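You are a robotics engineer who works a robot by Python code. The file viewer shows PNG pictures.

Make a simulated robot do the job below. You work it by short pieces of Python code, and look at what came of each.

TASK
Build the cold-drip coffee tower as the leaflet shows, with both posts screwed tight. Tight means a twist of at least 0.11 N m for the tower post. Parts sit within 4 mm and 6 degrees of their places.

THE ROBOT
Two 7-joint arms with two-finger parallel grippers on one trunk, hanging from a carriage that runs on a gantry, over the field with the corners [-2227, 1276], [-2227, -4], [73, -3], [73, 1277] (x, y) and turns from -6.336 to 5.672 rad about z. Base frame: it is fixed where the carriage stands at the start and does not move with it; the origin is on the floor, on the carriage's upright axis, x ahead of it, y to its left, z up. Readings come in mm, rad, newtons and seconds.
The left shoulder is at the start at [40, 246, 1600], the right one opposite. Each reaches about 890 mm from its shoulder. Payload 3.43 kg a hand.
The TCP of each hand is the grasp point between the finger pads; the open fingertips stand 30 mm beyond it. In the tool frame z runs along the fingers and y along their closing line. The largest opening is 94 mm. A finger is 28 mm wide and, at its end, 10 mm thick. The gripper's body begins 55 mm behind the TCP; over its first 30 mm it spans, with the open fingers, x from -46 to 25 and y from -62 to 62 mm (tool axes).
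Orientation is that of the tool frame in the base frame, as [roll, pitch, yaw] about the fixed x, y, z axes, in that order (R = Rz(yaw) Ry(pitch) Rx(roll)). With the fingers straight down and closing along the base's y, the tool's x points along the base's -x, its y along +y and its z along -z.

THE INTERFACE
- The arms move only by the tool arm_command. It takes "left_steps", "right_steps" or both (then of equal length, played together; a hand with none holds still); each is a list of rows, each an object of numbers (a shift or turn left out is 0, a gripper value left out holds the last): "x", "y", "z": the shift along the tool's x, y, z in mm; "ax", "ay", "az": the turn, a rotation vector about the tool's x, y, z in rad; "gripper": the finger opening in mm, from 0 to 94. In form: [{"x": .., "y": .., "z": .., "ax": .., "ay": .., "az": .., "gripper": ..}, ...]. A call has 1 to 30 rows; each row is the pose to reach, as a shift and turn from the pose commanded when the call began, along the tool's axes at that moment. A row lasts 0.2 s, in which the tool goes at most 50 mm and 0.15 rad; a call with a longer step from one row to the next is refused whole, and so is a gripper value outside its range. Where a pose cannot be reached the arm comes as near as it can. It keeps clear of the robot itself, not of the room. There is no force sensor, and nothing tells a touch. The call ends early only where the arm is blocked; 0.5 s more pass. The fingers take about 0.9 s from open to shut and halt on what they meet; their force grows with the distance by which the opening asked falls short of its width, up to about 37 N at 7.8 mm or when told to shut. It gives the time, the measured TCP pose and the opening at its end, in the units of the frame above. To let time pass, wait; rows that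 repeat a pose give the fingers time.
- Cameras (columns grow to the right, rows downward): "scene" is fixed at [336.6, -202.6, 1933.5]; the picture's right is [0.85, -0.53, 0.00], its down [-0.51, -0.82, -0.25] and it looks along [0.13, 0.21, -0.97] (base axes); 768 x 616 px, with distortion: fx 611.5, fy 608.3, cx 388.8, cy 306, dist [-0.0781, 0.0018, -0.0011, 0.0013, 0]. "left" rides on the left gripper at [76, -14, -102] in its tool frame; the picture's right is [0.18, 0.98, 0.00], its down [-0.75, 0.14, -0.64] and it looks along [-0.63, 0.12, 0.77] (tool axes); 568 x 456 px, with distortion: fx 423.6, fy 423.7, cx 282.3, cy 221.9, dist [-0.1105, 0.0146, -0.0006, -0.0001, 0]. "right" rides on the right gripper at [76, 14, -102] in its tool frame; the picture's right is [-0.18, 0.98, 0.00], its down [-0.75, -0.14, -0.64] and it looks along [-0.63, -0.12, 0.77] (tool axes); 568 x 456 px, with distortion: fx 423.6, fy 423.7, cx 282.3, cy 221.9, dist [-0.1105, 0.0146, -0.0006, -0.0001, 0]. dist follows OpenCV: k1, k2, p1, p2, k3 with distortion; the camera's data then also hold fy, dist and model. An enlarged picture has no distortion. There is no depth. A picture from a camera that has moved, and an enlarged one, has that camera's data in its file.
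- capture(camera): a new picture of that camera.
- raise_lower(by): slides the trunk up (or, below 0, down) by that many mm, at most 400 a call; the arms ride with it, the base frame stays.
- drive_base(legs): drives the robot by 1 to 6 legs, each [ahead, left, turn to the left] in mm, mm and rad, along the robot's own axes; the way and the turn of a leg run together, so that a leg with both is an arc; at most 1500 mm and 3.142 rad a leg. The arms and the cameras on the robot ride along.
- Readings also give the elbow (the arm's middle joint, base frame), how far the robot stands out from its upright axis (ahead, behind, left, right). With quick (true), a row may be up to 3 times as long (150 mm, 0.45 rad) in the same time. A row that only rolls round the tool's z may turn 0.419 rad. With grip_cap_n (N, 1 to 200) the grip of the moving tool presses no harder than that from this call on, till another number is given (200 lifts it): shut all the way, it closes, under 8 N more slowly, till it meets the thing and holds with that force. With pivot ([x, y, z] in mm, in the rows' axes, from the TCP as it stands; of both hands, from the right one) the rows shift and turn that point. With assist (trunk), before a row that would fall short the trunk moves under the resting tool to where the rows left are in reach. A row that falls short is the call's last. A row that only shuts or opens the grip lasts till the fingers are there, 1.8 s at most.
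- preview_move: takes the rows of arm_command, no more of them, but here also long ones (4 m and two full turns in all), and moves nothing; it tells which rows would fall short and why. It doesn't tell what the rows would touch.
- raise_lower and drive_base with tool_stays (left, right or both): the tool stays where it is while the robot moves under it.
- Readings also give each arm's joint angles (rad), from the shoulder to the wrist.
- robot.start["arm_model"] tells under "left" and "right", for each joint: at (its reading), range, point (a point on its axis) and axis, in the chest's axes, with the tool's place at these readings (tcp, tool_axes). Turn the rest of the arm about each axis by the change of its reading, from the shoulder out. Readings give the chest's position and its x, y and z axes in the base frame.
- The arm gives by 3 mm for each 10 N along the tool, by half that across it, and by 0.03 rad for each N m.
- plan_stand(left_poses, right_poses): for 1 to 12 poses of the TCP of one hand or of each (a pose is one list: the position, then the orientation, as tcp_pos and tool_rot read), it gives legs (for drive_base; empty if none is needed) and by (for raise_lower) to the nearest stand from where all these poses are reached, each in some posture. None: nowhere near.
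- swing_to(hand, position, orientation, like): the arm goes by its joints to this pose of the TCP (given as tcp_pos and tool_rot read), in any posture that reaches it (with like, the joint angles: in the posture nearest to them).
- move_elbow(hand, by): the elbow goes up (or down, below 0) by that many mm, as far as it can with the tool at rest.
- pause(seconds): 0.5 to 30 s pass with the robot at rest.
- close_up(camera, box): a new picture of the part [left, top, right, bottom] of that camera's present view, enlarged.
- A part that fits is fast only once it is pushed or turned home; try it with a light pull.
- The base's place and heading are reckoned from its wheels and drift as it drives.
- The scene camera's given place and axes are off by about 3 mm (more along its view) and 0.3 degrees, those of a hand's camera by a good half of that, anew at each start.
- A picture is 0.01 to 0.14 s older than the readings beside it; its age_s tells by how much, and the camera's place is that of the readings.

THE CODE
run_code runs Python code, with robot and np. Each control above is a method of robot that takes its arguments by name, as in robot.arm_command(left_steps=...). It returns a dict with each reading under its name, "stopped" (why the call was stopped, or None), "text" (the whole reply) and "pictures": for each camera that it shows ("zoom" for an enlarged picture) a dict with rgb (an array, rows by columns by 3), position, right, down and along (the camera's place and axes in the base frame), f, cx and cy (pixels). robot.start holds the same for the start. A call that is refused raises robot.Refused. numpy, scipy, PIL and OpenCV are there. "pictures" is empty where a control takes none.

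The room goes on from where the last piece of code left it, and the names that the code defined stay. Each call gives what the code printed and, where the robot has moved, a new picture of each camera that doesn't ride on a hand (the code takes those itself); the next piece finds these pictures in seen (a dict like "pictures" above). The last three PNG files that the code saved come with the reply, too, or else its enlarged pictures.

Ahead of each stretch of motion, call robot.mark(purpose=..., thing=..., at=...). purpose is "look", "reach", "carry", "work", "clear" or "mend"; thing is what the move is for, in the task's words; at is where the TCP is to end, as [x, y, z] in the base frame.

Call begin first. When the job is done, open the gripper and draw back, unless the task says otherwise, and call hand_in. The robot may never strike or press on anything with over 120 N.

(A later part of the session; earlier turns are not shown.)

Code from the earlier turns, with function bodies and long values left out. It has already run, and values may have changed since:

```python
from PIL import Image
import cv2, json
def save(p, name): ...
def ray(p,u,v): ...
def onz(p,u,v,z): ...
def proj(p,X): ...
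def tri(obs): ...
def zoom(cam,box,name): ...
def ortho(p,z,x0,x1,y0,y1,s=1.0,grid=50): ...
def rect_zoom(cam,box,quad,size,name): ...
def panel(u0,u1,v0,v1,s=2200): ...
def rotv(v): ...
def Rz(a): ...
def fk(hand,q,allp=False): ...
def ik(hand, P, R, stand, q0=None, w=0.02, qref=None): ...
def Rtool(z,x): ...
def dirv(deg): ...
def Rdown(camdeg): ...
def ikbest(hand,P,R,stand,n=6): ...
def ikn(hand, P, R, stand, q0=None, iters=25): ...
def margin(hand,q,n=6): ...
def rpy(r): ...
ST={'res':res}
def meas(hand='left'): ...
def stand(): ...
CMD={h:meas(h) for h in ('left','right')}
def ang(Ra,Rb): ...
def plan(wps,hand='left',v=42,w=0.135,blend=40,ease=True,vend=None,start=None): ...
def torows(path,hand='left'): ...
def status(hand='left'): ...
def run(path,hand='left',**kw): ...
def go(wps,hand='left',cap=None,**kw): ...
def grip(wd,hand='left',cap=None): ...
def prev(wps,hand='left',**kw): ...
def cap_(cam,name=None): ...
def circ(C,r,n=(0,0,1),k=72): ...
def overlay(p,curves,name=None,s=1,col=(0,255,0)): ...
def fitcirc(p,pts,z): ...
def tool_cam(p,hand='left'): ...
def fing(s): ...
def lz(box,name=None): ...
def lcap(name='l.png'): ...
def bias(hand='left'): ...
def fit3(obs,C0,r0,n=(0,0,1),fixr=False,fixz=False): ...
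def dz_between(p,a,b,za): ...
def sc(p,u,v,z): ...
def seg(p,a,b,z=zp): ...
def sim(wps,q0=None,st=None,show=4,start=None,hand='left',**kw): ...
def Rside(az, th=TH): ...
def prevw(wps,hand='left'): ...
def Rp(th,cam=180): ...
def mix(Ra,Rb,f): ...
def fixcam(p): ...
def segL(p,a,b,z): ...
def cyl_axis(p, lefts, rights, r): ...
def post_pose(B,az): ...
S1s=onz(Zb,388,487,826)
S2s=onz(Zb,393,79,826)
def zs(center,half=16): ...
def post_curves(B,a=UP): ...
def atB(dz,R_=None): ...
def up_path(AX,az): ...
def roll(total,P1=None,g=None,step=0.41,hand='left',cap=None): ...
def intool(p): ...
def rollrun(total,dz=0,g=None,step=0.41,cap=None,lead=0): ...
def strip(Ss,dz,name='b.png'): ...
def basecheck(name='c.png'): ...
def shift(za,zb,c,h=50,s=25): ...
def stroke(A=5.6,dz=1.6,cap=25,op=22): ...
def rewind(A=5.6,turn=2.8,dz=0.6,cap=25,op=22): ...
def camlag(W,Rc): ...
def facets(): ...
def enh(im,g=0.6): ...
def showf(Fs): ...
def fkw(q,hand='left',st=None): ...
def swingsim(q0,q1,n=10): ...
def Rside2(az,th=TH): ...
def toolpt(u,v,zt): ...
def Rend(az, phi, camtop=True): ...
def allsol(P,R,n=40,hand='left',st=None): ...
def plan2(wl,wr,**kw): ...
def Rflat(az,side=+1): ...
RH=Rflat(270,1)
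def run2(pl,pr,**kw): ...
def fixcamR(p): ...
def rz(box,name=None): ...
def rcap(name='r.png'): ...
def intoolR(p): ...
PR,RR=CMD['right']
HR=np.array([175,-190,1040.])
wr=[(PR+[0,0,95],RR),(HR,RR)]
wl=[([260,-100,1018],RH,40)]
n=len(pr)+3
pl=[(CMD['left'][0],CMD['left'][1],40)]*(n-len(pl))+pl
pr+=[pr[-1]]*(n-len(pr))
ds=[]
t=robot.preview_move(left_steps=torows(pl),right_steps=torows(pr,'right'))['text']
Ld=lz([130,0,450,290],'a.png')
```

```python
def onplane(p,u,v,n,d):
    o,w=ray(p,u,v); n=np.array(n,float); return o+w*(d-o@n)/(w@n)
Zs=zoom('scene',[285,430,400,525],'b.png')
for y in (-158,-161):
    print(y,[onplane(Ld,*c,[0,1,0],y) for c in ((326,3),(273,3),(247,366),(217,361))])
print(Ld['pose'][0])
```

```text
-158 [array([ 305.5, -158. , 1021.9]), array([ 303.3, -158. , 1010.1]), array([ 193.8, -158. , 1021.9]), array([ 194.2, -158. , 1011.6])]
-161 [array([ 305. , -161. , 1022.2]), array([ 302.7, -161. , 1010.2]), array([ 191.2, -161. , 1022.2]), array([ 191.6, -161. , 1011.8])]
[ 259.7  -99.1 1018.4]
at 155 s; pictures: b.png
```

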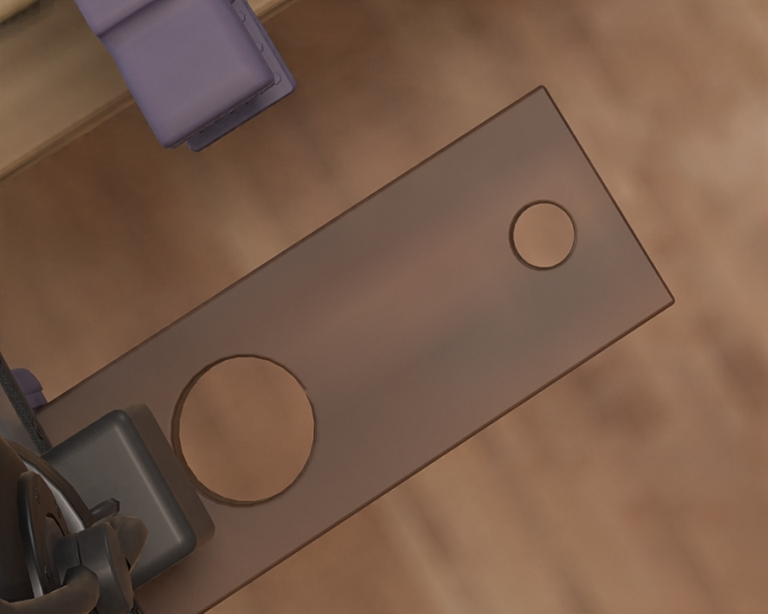

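```python
hc=fitcirc(Zs,[(171,430),(243,353),(317,430),(245,506),(193,376),(296,483)],1022); he=fitcirc(Zs,[(508,235),(542,200),(577,235),(543,270)],1022); print(hc,he)
print('lower pad tip corners',onz(Zs,191,152,998),onz(Zs,298,88,998))
tipmid=(onz(Zs,191,152,998)+onz(Zs,298,88,998))/2; off=Ld['pose'][0]+[0,-30,0]-tipmid; print(off)
Gx=hc[0][0]+off[0]+36; Gy=hc[0][1]+off[1]+28; print(Gx,Gy)
robot.mark(purpose='reach', thing='dark shelf', at=[Gx,Gy,1016.4])
go([([Gx+0.5,Gy-0.8,1016.2],RH,32)],v=25)
grip(0,cap=200)
L17=lcap(); Ld2=lz([180,0,400,290],'a.png')
```

```text
(array([ 226.7, -191.9, 1022. ]), 16.66, 0.12) (array([ 306.6, -191.5, 1022. ]), 7.87, 0.08)
lower pad tip corners [ 244.9 -130.7  998. ] [ 274.  -131.4  998. ]
[ 0.3  2.  20.4]
262.9885505110272 -161.9843152018083
t=156.1 stop=None tcp=[ 263.4 -161.2 1017.3] d=[-0.1  1.6  1.1] drot(mrad)=[ 0.2 -1.   3. ] grip=32.3 q=[0.25, 0.54, -1.38, 1.54, 1.14, -0.14, -0.97] elbow=[ 471.1  226.1 1165.7] chestz=1459.8
t=156.8 stop=None tcp=[ 263.4 -161.2 1017.2] d=[-0.1  1.6  1. ] drot(mrad)=[ 0.2 -1.   3. ] grip=15.7 q=[0.25, 0.54, -1.38, 1.54, 1.14, -0.14, -0.97] elbow=[ 471.1  226.1 1165.7] chestz=1459.8
at 157 s; pictures: scene, l.png, a.png
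```

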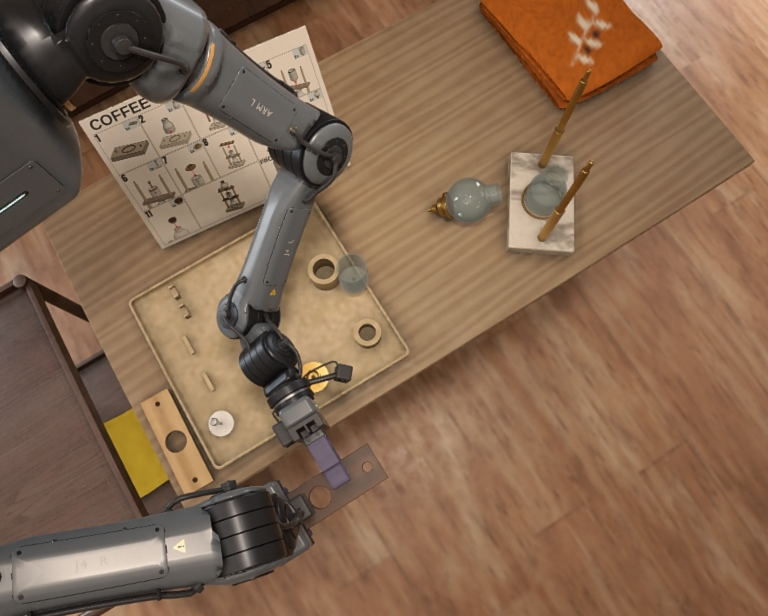

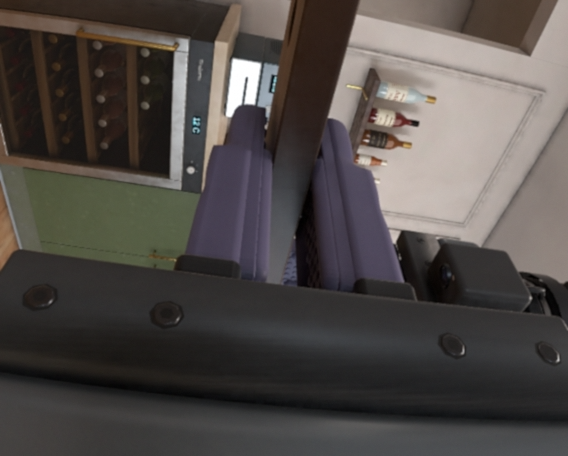

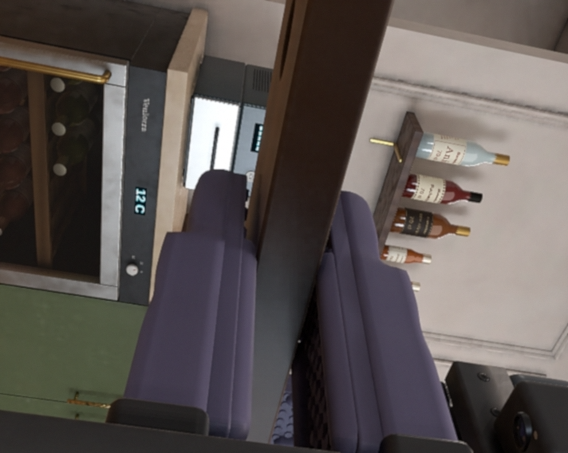

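```python
Pg,Rg_=Ld2['pose']
Zs2=zoom('scene',[285,430,400,525],'b.png')
# shelf in the left hand
SH={'c':Rg_.T@(np.array([hc[0][0]+off[0],hc[0][1]+off[1],Pg[2]])-Pg),'a':np.array([1.,0,0])}; SH['c'][1]=0
yaw=np.arctan2(he[0][1]-hc[0][1],he[0][0]-hc[0][0]); a=Rg_.T@dirv(np.degrees(yaw)); a[1]=0; SH['a']=a/np.linalg.norm(a); print(SH)
A2=np.array([912.7,136.0,0]); A1=np.array([818.3,6.3,0]); CT=(A1+A2)/2; u=(A2-A1)/np.linalg.norm(A2-A1); uaz=np.degrees(np.arctan2(u[1],u[0])); print(CT,uaz,np.linalg.norm(A2-A1))
def shelf_pose(z):
    R=Rflat(uaz-90,1); aw=R@SH['a']; R=Rz(np.radians(uaz)-np.arctan2(aw[1],aw[0]))@R
    return CT+[0,0,z]-R@SH['c'],R
Pp,RP=shelf_pose(1122+6+10); print(Pp)
PL=CMD['left'][0]; PR,RR=CMD['right']
wl=[([470,-90,1090],Rflat(290,1)),(Pp+[-110,20,25],Rflat(uaz-95,1)),(Pp+[0,0,22],RP),(Pp,RP)]
wr=[(PR+[0,0,40],RR,76),([110,-225,1065],Rend(22,60,False),76)]
pr=plan(wr,'right',blend=25,v=30); pl=[(PL,CMD['left'][1],None)]*2+plan(wl,'left',blend=50)
pr+=[pr[-1]]*(len(pl)-len(pr))
print(len(pl),robot.preview_move(left_steps=torows(pl),right_steps=torows(pr,'right'))['text'])
print(prevw(wl+[(Pp-[0,0,187],RP)]))
q=sim(wl+[(Pp-[0,0,187],RP)],show=3); q=sim(wr,hand='right',show=4)
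```

```text
{'c': array([-37.2,   0. ,  28.6]), 'a': array([ 1.,  0., -0.])}
[865.5  71.2   0. ] 53.95161895113705 160.41648917739104
[ 864.4  118.  1138. ]
21 every row is in reach
every row is in reach
0 [ 281.7 -156.4 1022.7] 0.0 [0.21, 0.57, -1.33, 1.59, 1.14, -0.14, -0.99] elb [ 482.8  238.7 1166.7] wr [ 275.8   33.5 1022.7]
3 [ 390.8 -117.9 1061.7] 0.0 [0.03, 0.76, -1.12, 1.81, 1.2, -0.18, -1.03] elb [ 533.   295.1 1196.2] wr [ 350.2   67.7 1061.7]
6 [ 495.5  -69.4 1096.5] 0.0 [-0.21, 0.93, -0.87, 1.95, 1.27, -0.23, -0.99] elb [ 570.5  347.6 1238.9] wr [ 422.5  106.  1096.5]
9 [ 589.     5.4 1120.5] 0.0 [-0.57, 1.07, -0.58, 2.03, 1.36, -0.25, -0.87] elb [ 595.7  398.7 1295.6] wr [ 488.   166.3 1120.5]
12 [ 682.4   80.2 1144.5] 0.0 [-1.05, 1.07, -0.09, 2.02, 1.34, -0.28, -0.69] elb [ 595.9  453.5 1350.4] wr [ 556.2  222.3 1144.5]
15 [ 782.   132.3 1162. ] 0.0 [-1.04, 0.56, 0.5, 1.95, 0.68, -0.13, -0.69] elb [ 483.5  537.9 1294.9] wr [ 636.2  254.  1162.1]
18 [ 864.4  118.  1121.9] 0.0 [-0.78, 0.59, 0.52, 1.62, 0.55, -0.06, -0.66] elb [ 498.9  484.2 1246.5] wr [ 711.1  230.3 1121.9]
21 [864.4 118.  999.8] 0.0 [-0.48, 0.52, 0.34, 1.17, 0.59, 0.24, -0.67] elb [ 481.   417.4 1189.4] wr [711.1 230.3 999.8]
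23 [864.4 118.  951. ] 0.0 [-0.32, 0.49, 0.3, 0.91, 0.6, 0.41, -0.66] elb [ 476.3  373.6 1170.3] wr [711.1 230.3 951. ]
0 [ 175.  -190.  1059.8] 0.0 [1.5, -0.08, -1.95, 1.14, -1.21, 0.09, 1.37] elb [ -75.   -92.  1425.6] wr [ 174.9 -190.1 1249.8]
4 [ 148.9 -204.1 1074. ] 0.0 [1.45, 0.28, -1.84, 1.38, -0.9, 0.19, 1.11] elb [-196.5 -103.2 1411.8] wr [  73.6 -224.4 1247.2]
8 [ 119.  -220.2 1067.1] 0.0 [1.27, 0.45, -1.76, 1.24, -0.66, 0.6, 0.71] elb [-255.1  -81.9 1361.1] wr [ -21.2 -271.9 1184.5]
10 [ 110. -225. 1065.] 0.0 [1.22, 0.45, -1.74, 1.13, -0.63, 0.79, 0.6] elb [-253.3  -77.4 1346.3] wr [ -42.6 -286.7 1159.9]
at 157 s; pictures: scene, b.png
```

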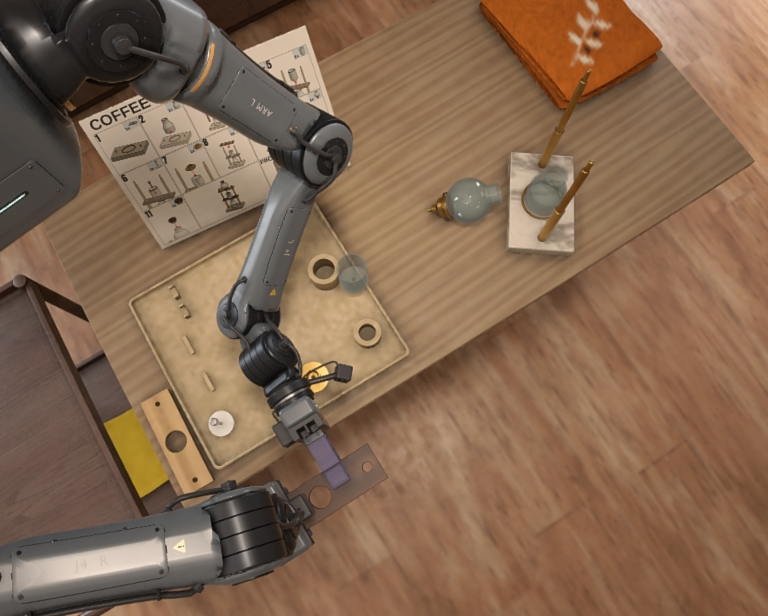

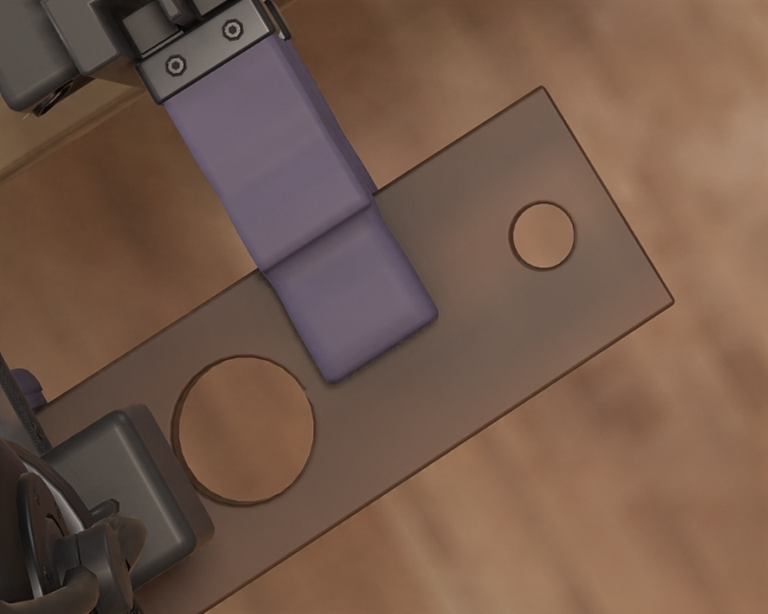

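```python
Zt1=zs(S1s+[0,0,290]); Zt2=zs(S2s+[0,0,290])
Image.fromarray(np.hstack([Zt1['rgb'][150:450,230:530],Zt2['rgb'][150:450,230:530]])).resize((1200,600),Image.BICUBIC).save('a.png')
robot.mark(purpose='clear', thing='dark shelf', at=[110,-225,1065])
grip(76,'right')
robot.mark(purpose='carry', thing='dark shelf', at=[864,118,951])
run2(pl,pr)
Zs3=zoom('scene',[535,50,640,195],'b.png')
R5=rcap()
```

```text
t=157.6 stop=None tcp=[ 176.6 -189.8 1040.5] d=[1.6 0.2 0.5] drot(mrad)=[0.6 0.  2.6] grip=76.3 q=[1.46, -0.1, -1.96, 1.09, -1.18, 0.07, 1.34] elbow=[ -71.5  -85.6 1411.2] chestz=1459.8
t=162.3 stop=None tcp=[ 865.6  118.9 1138.2] d=[1.2 0.9 0.2] drot(mrad)=[ 1.8  7.6 -1.7] grip=15.7 q=[-0.87, 0.68, 0.49, 1.65, 0.62, -0.13, -0.58] elbow=[ 519.2  492.8 1273.1] chestz=1461.1
t=162.3 stop=None tcp=[ 111.2 -225.7 1064.1] d=[ 1.2 -0.7 -0.9] drot(mrad)=[-4.1  4.  -2.4] grip=76.3 q=[1.23, 0.44, -1.76, 1.13, -0.61, 0.79, 0.62] elbow=[-252.2  -79.1 1350.7] chestz=1461.1
at 162 s; pictures: scene, a.png, b.png, r.png
```

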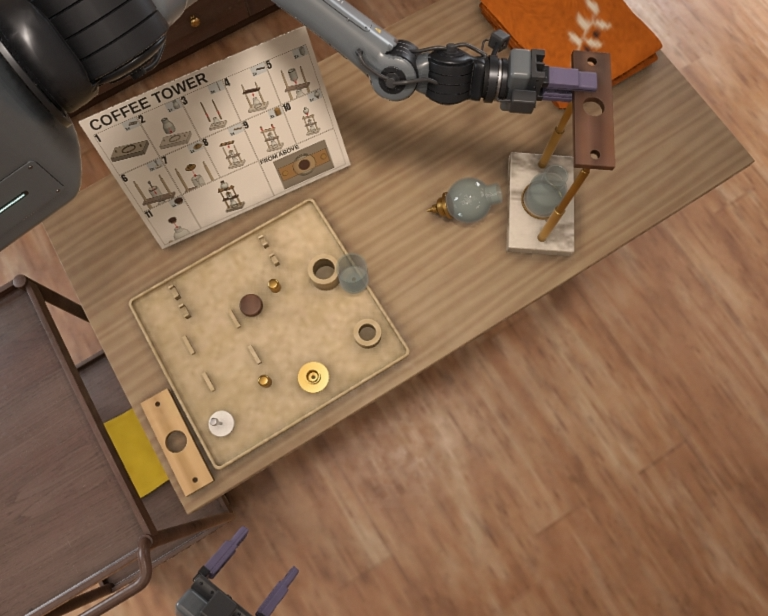

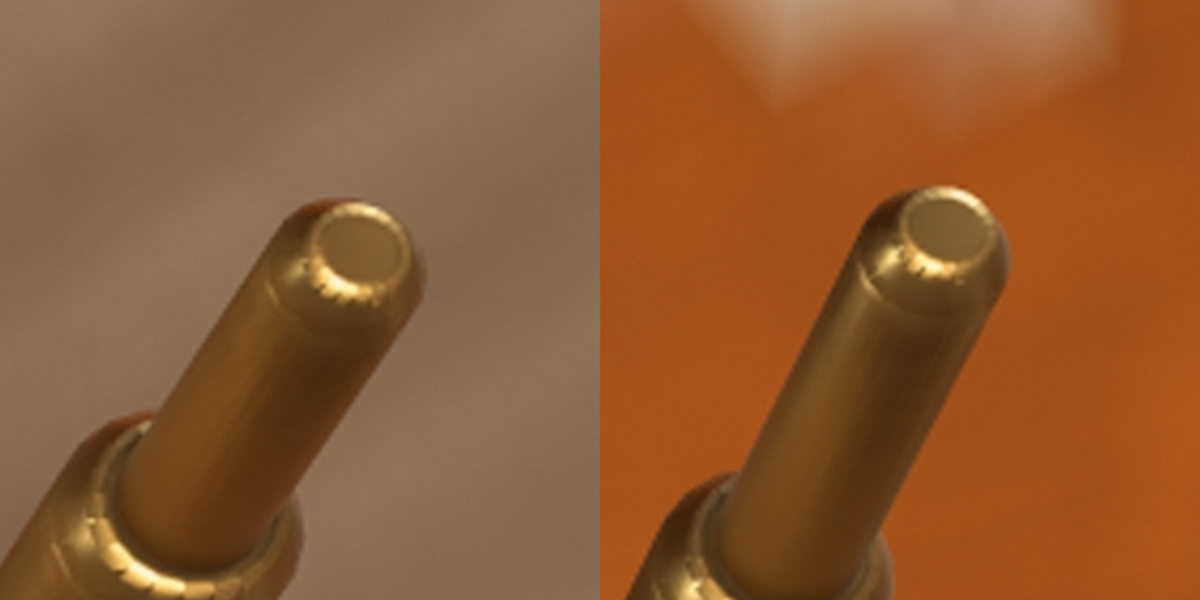

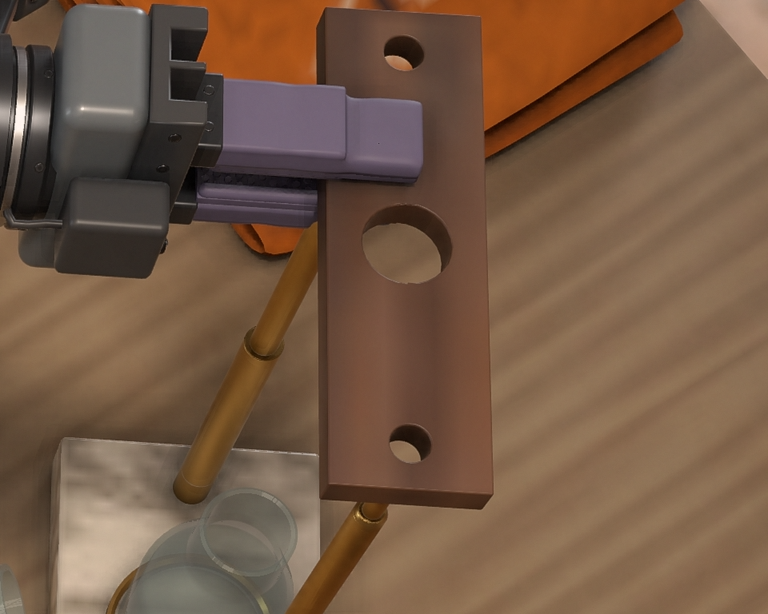

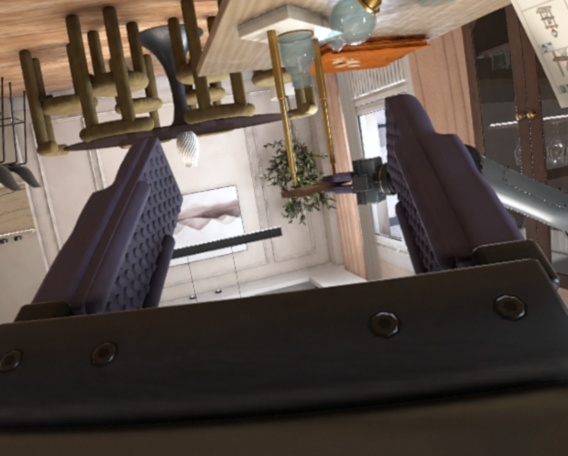

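```python
def flipshow(p,name,s=2):
    Image.fromarray(cv2.resize(p['rgb'],None,fx=s,fy=s,interpolation=cv2.INTER_CUBIC)).save(name)
Rs1=rz([270,150,365,226]); flipshow(Rs1,'c.png')
Zh1=zs(S1s+[0,0,310]); Zh2=zs(S2s+[0,0,310])
Image.fromarray(np.hstack([Zh1['rgb'][100:400,280:580],Zh2['rgb'][100:400,280:580]])).resize((1200,600),Image.BICUBIC).save('a.png')
TP1=onz(Zt1,230+360/2-0.25,150+245/2-0.25,1122.3); TP2=onz(Zt2,230+(947-600)/2-0.25,150+228/2-0.25,1122.3); print(TP1,TP2,np.linalg.norm(TP1-TP2))
```

```text
[ 819.4    4.2 1122.3] [ 913.7  133.1 1122.3] 159.7147134739491
at 162 s; pictures: c.png, a.png
```

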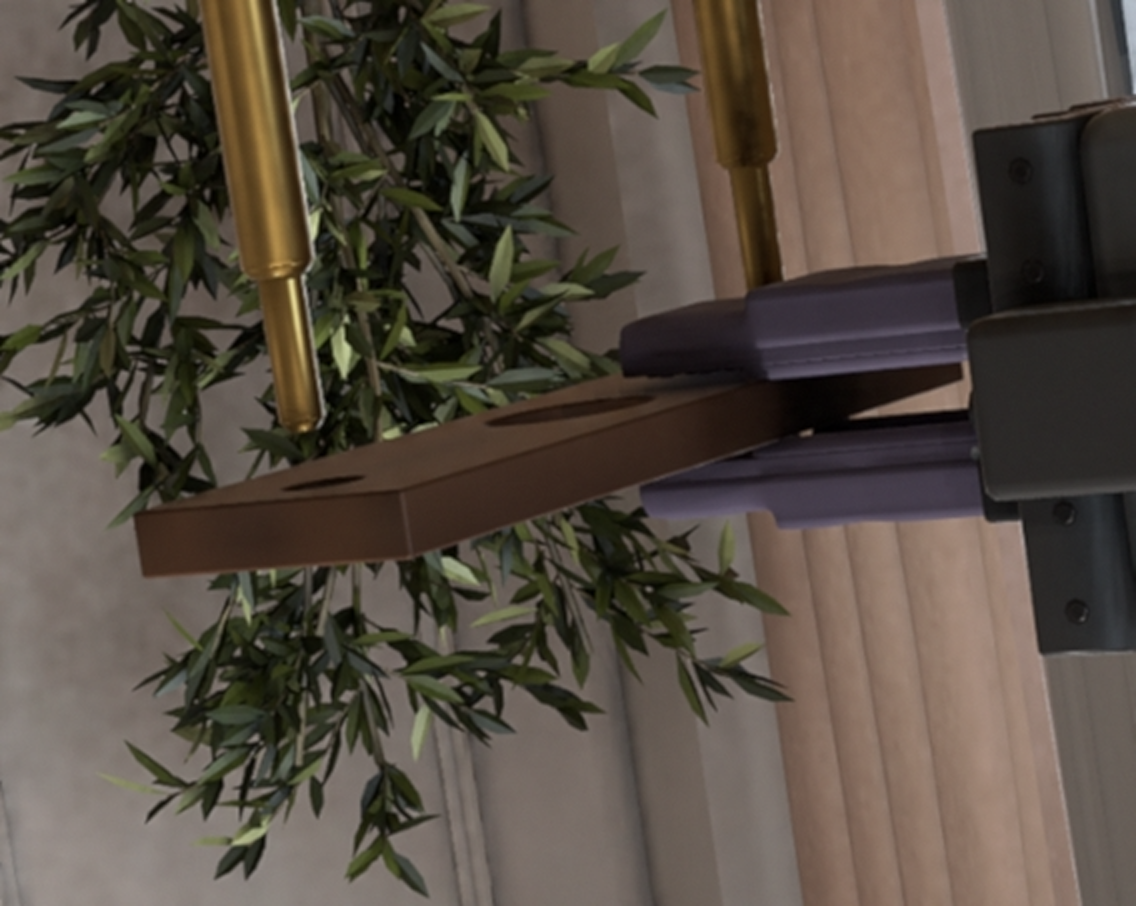

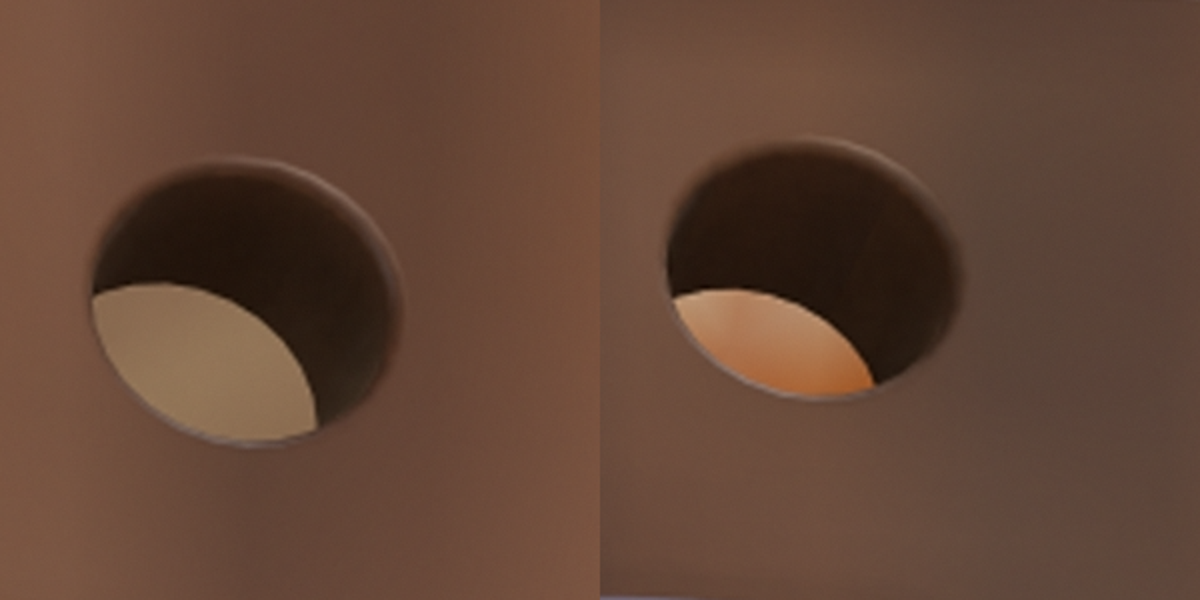

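```python
def onvert(p,u,v,X):
    # point of the ray nearest to the vertical through X: returns lateral miss and height
    o,w=ray(p,u,v); t=(X[:2]-o[:2])@w[:2]/(w[:2]@w[:2]); Q=o+t*w; n=np.array([-w[1],w[0]])/np.linalg.norm(w[:2]); return round(float((Q[:2]-X[:2])@n),2),round(float(Q[2]),2)
print('tip1',onvert(Rs1,305/2,432/2,A1),'shoulder1',onvert(Rs1,279/2,278/2,A1),'shoulder2',onvert(Rs1,749/2,166/2,A2),'hole1 under',onvert(Rs1,324/2,484/2,A1),'centre under',onvert(Rs1,570/2,411/2,CT))
print('corner near',onvert(Rs1,401/2,490/2,A1-18*u+29*dirv(uaz+90)),onvert(Rs1,412/2,557/2,A1-18*u+29*dirv(uaz+90)),'far',onvert(Rs1,960/2,364/2,A2+18*u+29*dirv(uaz+90)),'other near',onvert(Rs1,134/2,512/2,A1-18*u-29*dirv(uaz+90)))
for z in (1143,1144):
    a=onz(Zh1,280+245/2-.25,100+302/2-.25,z); b=onz(Zh2,280+215/2-.25,100+269/2-.25,z); print(z,a-TP1,b-TP2,np.linalg.norm(a-b))
```

```text
tip1 (-0.35, 1120.78) shoulder1 (-0.7, 1093.78) shoulder2 (-0.82, 1093.16) hole1 under (1.53, 1130.24) centre under (1.45, 1129.91)
corner near (1.36, 1130.34) (1.49, 1141.78) far (0.66, 1138.11) other near (2.02, 1130.13)
1143 [-0.7  1.6 20.7] [-0.9  2.  20.7] 159.86222339770637
1144 [-1.3  1.4 21.7] [-1.6  1.6 21.7] 159.65999414609644
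at 162 s; pictures: none, as the robot has not moved
```

```python
P,R=CMD['left']; Pc=P+[1.05,-1.7,0]
go([(Pc-[0,0,5],R),(Pc-[0,0,56],R)],v=12,blend=3)
basecheck(None)
Zs3=zoom('scene',[525,80,630,225],'b.png'); Rs2=rz([265,115,360,191]); flipshow(Rs2,'c.png')
```

```text
t=164.0 stop=None tcp=[ 864.4  117.6 1081.2] d=[-1.1  1.3 -0.8] drot(mrad)=[ 1.8  7.6 -1.7] grip=15.7 q=[-0.72, 0.65, 0.37, 1.48, 0.65, -0.01, -0.59] elbow=[ 509.6  467.1 1243.3] chestz=1461.1
base corner shifts px (0.4 mm each): [(-0.3, 0.4, 0.99), (-0.1, -0.7, 1.0), (-2.2, -0.1, 0.92), (10.0, 10.0, -0.09)]
at 164 s; pictures: scene, b.png, c.png
```

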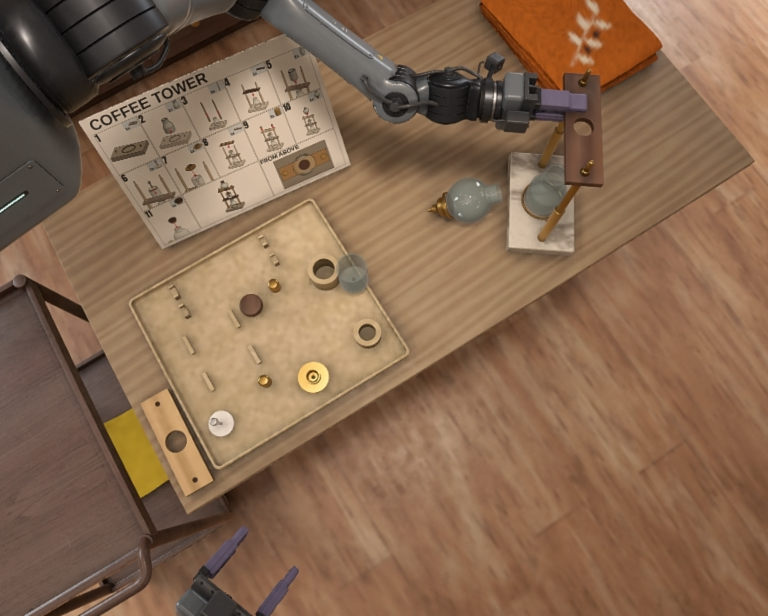

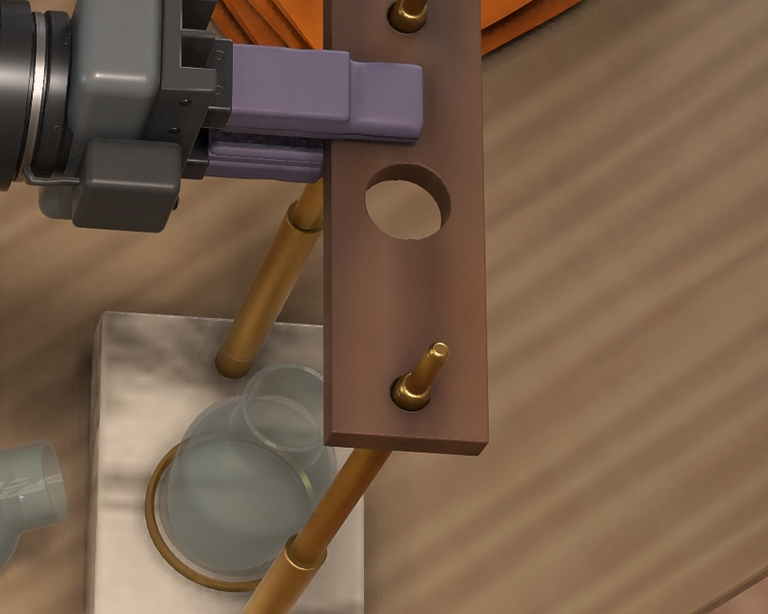

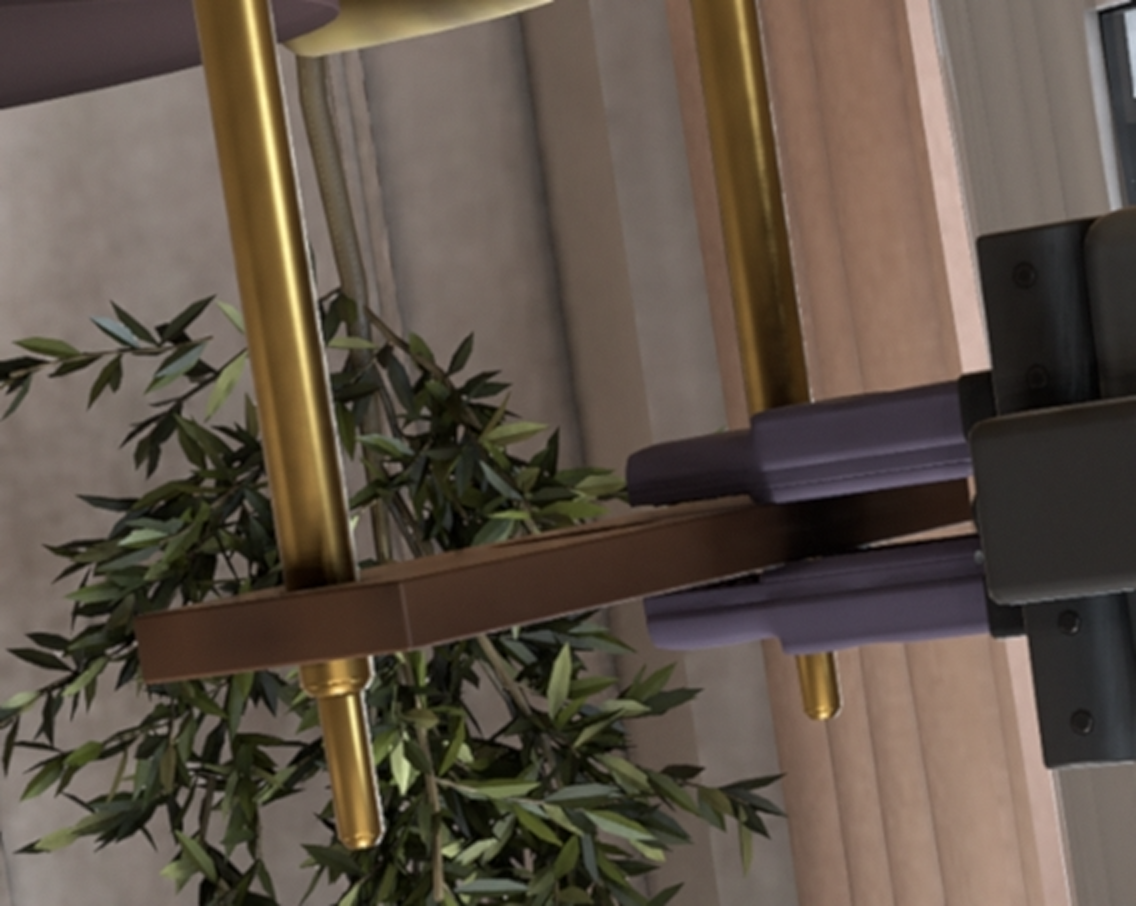

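```python
go([(np.r_[Pc[:2],962],R)],v=22)
basecheck(None)
Rs3=rz([260,0,410,120]); flipshow(Rs3,'c.png')
Zs3=zoom('scene',[440,90,620,260],'b.png')
```

```text
t=165.8 stop=None tcp=[865.8 116.8 961.2] d=[ 0.3  0.5 -0.8] drot(mrad)=[ 0.7  6.  -1.7] grip=15.7 q=[-0.36, 0.54, 0.22, 0.94, 0.68, 0.33, -0.57] elbow=[ 486.8  385.3 1180.3] chestz=1461.1
base corner shifts px (0.4 mm each): [(-0.2, 0.4, 0.99), (-0.1, -0.8, 1.0), (-9.5, -9.5, 0.38), (-10.0, 10.0, 0.18)]
at 166 s; pictures: scene, c.png, b.png
```

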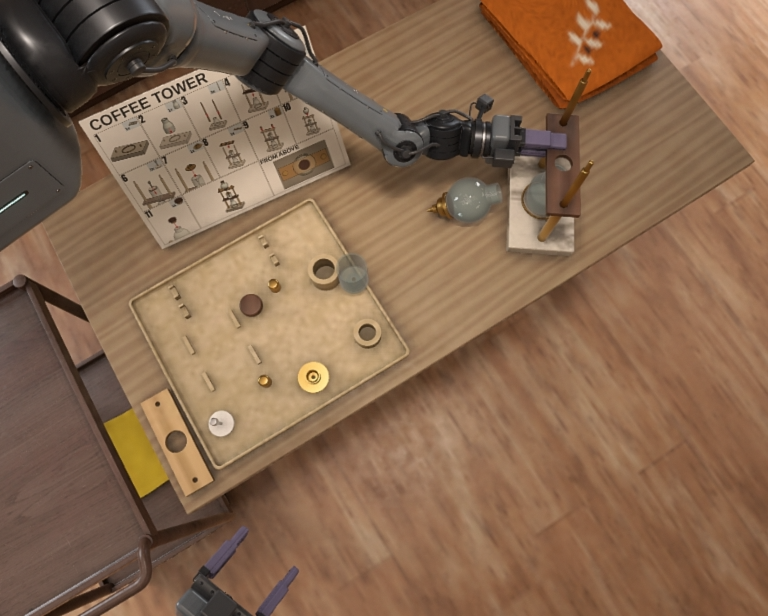

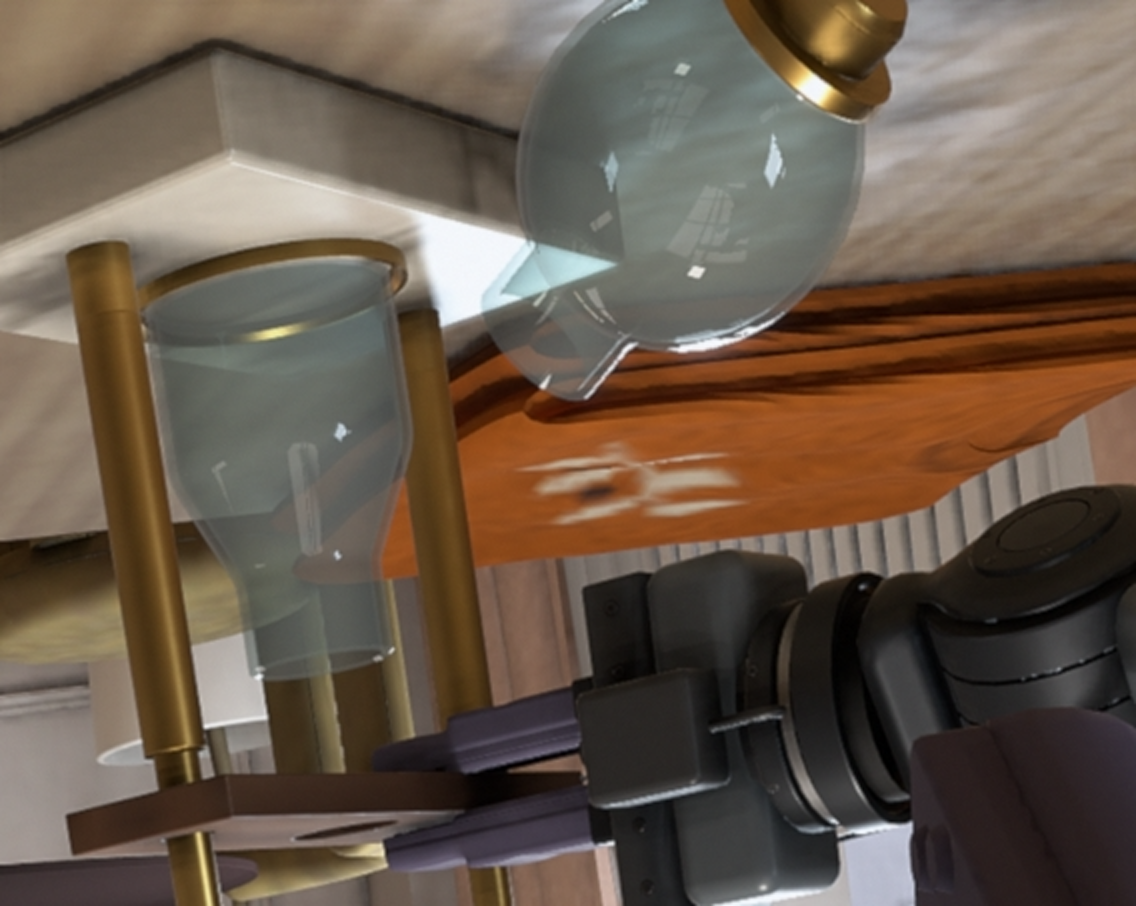

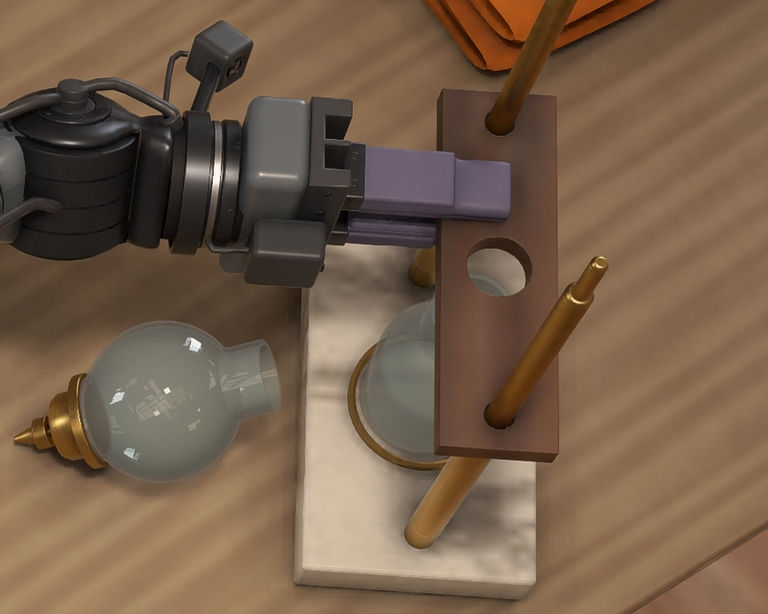

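```python
go([(np.r_[Pc[:2],950.8],R)],v=6,ease=False)
Rs3=rz([262,70,357,146]); flipshow(Rs3,'c.png')
Zg=zoom('scene',[310,240,394,308],'b.png')
```

```text
t=166.6 stop=None tcp=[865.2 116.3 951.1] d=[-0.3 -0.   0.3] drot(mrad)=[ 0.7  6.  -1.7] grip=15.7 q=[-0.31, 0.53, 0.21, 0.87, 0.67, 0.37, -0.57] elbow=[ 486.5  372.4 1174.9] chestz=1461.1
at 167 s; pictures: scene, c.png, b.png
```

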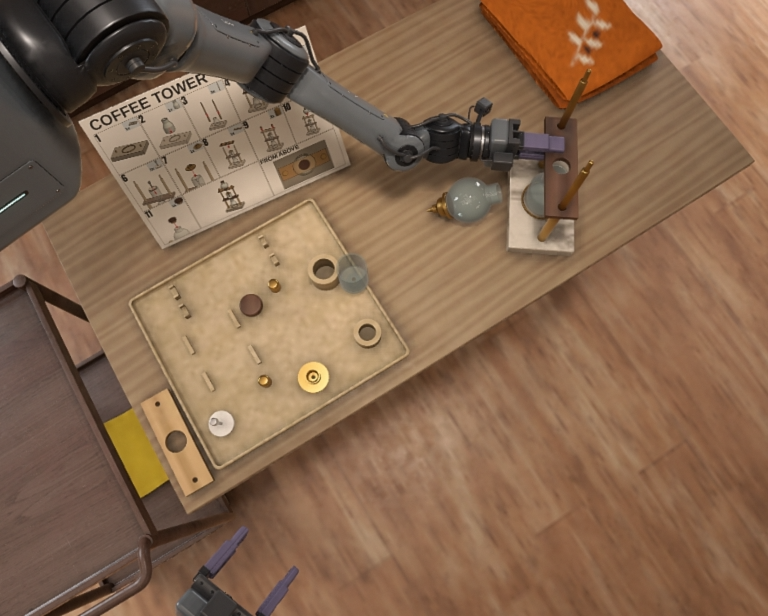

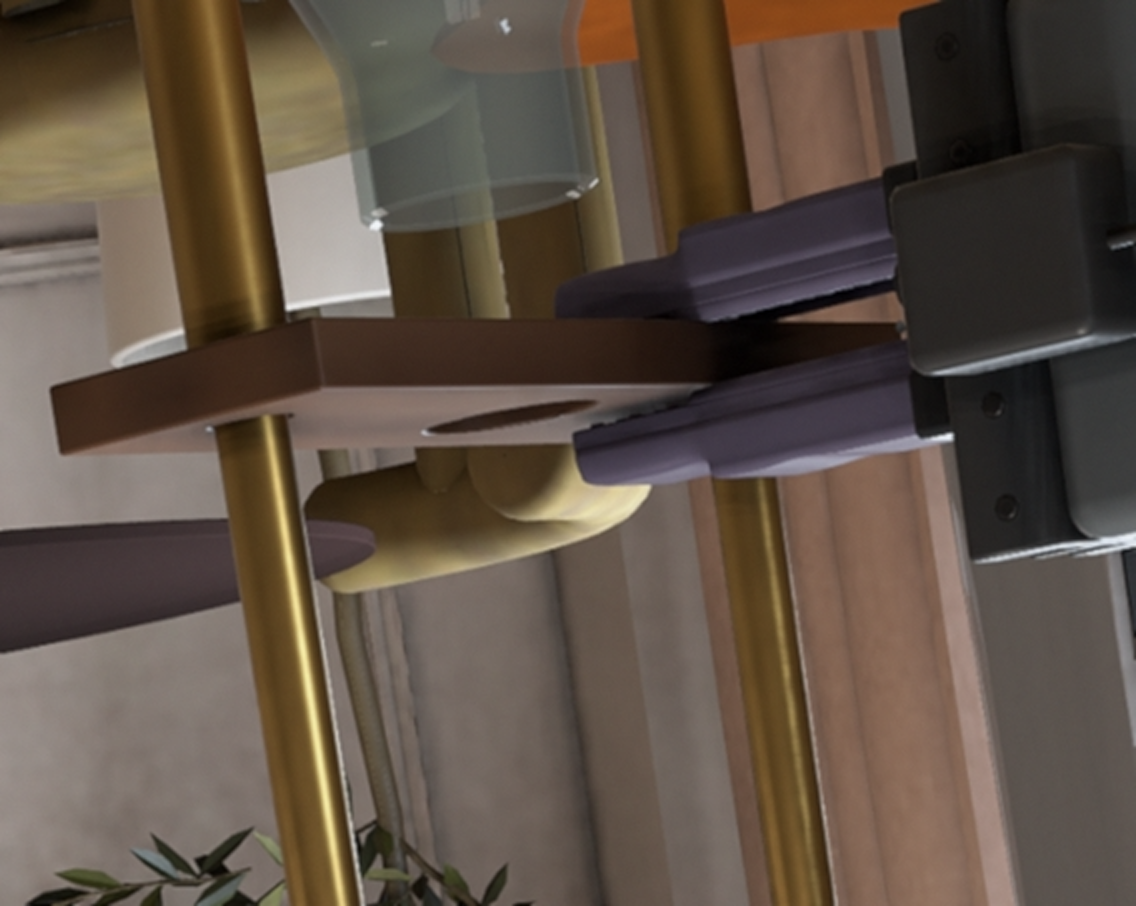

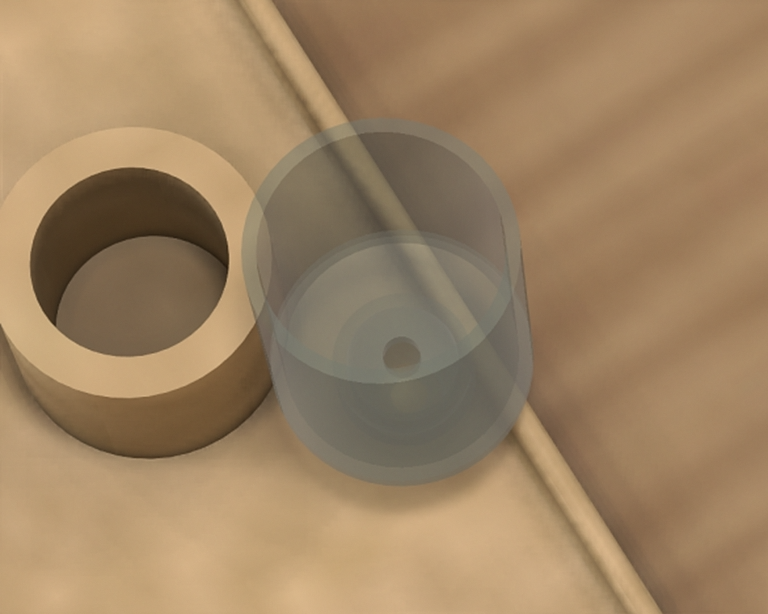

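```python
rim=[(241,255),(280,162),(382,117),(480,155),(523,250),(482,342),(382,384),(283,347)]
low=[(271,360),(305,445),(402,487),(497,447),(533,360)]
for z in (865,875,885): print(fitcirc(Zg,rim,z))
for z in (800,810,820): print(fitcirc(Zg,low,z))
print(onz(Zg,402,354,786),onz(Zg,402,354,805), fitcirc(Zg,[(257,255),(382,133),(507,250),(382,368)],875))
P,R=CMD['left']
GL=np.array([452.,128,880])
wp=[(P-55*R[:,2],R,28),([650,170,1030],mix(R,Rdown(165),0.5),76),(GL+[-8,0,75],Rdown(165),76)]
prev(wp,blend=30); q=sim(wp,blend=30,show=3)
for P_,R_,g in plan(wp,blend=30): print(min((P_+R_@np.array(v))[2] for v in [(106,-14,-110),(-46,0,-55),(0,62,-55),(0,-62,-55),(0,50,30),(0,-50,30)]).round(),end=' ')
```

```text
(array([463.9, 129.9, 865. ]), 28.67, 0.21)
(array([462.7, 126.8, 875. ]), 28.4, 0.2)
(array([461.5, 123.7, 885. ]), 28.14, 0.2)
(array([462.4, 126.3, 800. ]), 28.27, 0.2)
(array([461.3, 123.4, 810. ]), 28.02, 0.2)
(array([460.2, 120.5, 820. ]), 27.77, 0.19)
[464.7 131.7 786. ] [462.5 126.2 805. ] (array([462.7, 126.8, 875. ]), 25.18, 0.17)
20 rows; left hand would fall short: row 14, 15, 16, 17, 18, 19, 20 (row 14: the arm would meet the robot's body; short by 12.0 mm and 0.07 rad; another posture of the arm reaches the last pose; with assist the robot looks for a place from which the rows are in reach)
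0 [848.7 128.6 950.8] 0.0 [-0.37, 0.5, 0.21, 0.95, 0.71, 0.36, -0.57] elb [ 476.   388.2 1176.7] wr [695.4 240.8 950.8]
3 [778.3 154.1 970.6] 0.0 [-0.62, 0.37, 0.27, 1.46, 0.74, -0.03, -0.61] elb [ 427.1  461.1 1188.3] wr [609.6 237.4 997.6]
6 [719.2 161.4 998. ] 0.0 [-0.67, 0.2, 0.32, 1.84, 0.78, -0.45, -0.67] elb [ 371.3  478.4 1183. ] wr [ 548.4  205.9 1068.4]
9 [ 660.   168.6 1025.1] 0.0 [-0.6, 0.04, 0.33, 2.1, 0.99, -0.83, -0.84] elb [ 322.6  457.2 1164.8] wr [ 509.3  181.2 1140. ]
12 [ 591.   158.  1008.5] 0.0 [-0.33, -0.19, 0.39, 2.15, 1.38, -0.97, -1.23] elb [ 256.7  363.8 1134.5] wr [ 479.2  150.6 1162. ]
14 [543.6 148.3 991.3] 21.4 [-0.21, -0.35, 0.51, 2.13, 1.42, -1.02, -1.26] elb [ 211.1  317.3 1139. ] wr [ 464.1  144.7 1153.3]
15 [519.9 143.5 982.6] 38.2 [-0.25, -0.35, 0.48, 2.12, 1.42, -1.1, -1.13] elb [ 208.7  329.4 1141.1] wr [ 455.7  147.7 1144.1]
16 [496.2 138.6 974. ] 49.1 [-0.28, -0.35, 0.44, 2.11, 1.42, -1.19, -0.99] elb [ 206.5  340.1 1143.3] wr [ 447.4  150.4 1136.4]
18 [452.3 129.7 958. ] 0.0 [-0.53, 0.15, 0.02, 2.14, 1.17, -1.69, 0.05] elb [ 353.1  437.3 1156.5] wr [ 445.8  127.5 1147.9]
19 [444. 128. 955.] 0.0 [-0.52, 0.08, 0.07, 2.14, 1.11, -1.68, 0.06] elb [ 328.3  433.8 1152.9] wr [ 444.  128. 1145.]
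889.0 892.0 904.0 918.0 926.0 935.0 944.0 953.0 963.0 973.0 975.0 968.0 962.0 955.0 949.0 943.0 938.0 932.0 927.0 925.0
at 167 s; pictures: scene
```

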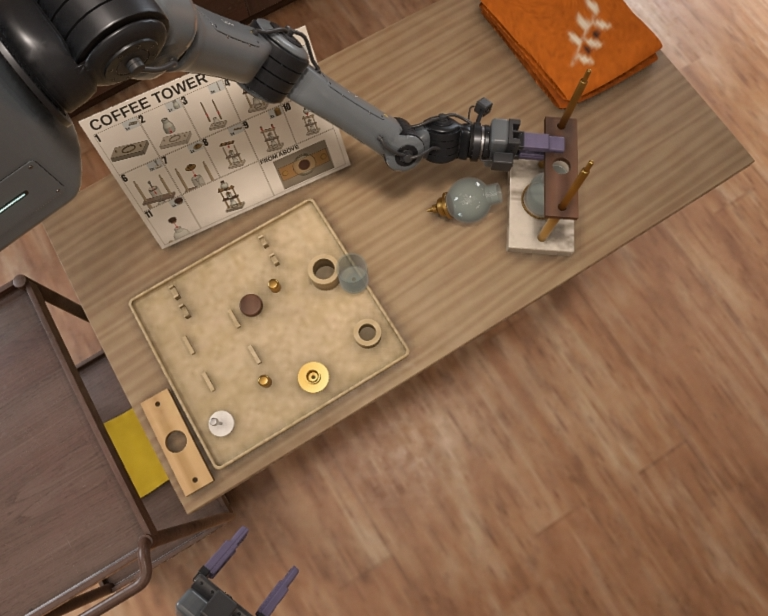

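```python
robot.mark(purpose='clear', thing='dark shelf', at=[820,149,1001])
grip(28)
go([(P-55*R[:,2],R,28)],v=30)
def lift(by):
    r=robot.raise_lower(by=by); ST['res']=r
    for h in CMD: CMD[h]=(CMD[h][0]+[0,0,by],CMD[h][1])
    status('left'); status('right')
    if r['stopped']: print(r['text']); raise RuntimeError
lift(50)
Rs4=rz([250,0,440,152]); flipshow(Rs4,'c.png')
GL=np.array([461.4,128.5,879]); P,R=CMD['left']
for via,f,az in (([680,130,1020],0.7,165),([660,90,1020],0.7,165),([680,130,1020],0.8,140)):
    wp=[(via,mix(R,Rdown(az),f),78),(GL+[-8,0,70],Rdown(az),78)]
    print(via,f,az,end=' '); prev(wp,blend=50)
```

```text
t=167.3 stop=None tcp=[865.2 116.2 951.1] d=[-0.3 -0.1  0.3] drot(mrad)=[ 0.7  6.  -1.7] grip=27.5 q=[-0.31, 0.53, 0.21, 0.87, 0.67, 0.37, -0.57] elbow=[ 486.5  372.4 1174.9] chestz=1461.1
t=168.5 stop=None tcp=[820.9 150.8 951.1] d=[-0.2  2.   0.3] drot(mrad)=[-1.3 -0.1 -0.7] grip=27.5 q=[-0.47, 0.46, 0.22, 1.06, 0.75, 0.34, -0.58] elbow=[ 459.1  418.2 1181.4] chestz=1461.1
t=169.7 stop=None tcp=[ 819.8  150.8 1000.8] d=[-1.3  2.   0. ] drot(mrad)=[-0.5 -0.6 -0.7] grip=27.5 q=[-0.47, 0.46, 0.21, 1.05, 0.76, 0.34, -0.58] elbow=[ 461.5  416.7 1227.8] chestz=1511.0
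t=169.7 stop=None tcp=[ 111.7 -226.3 1113.8] d=[ 1.7 -1.3 -1.2] drot(mrad)=[-2.7  4.5 -2.8] grip=76.3 q=[1.24, 0.44, -1.77, 1.13, -0.6, 0.79, 0.63] elbow=[-253.   -82.8 1397.8] chestz=1511.0
[680, 130, 1020] 0.7 165 19 rows; every row is in reach
[660, 90, 1020] 0.7 165 19 rows; every row is in reach
[680, 130, 1020] 0.8 140 20 rows; every row is in reach
at 170 s; pictures: scene, c.png
```

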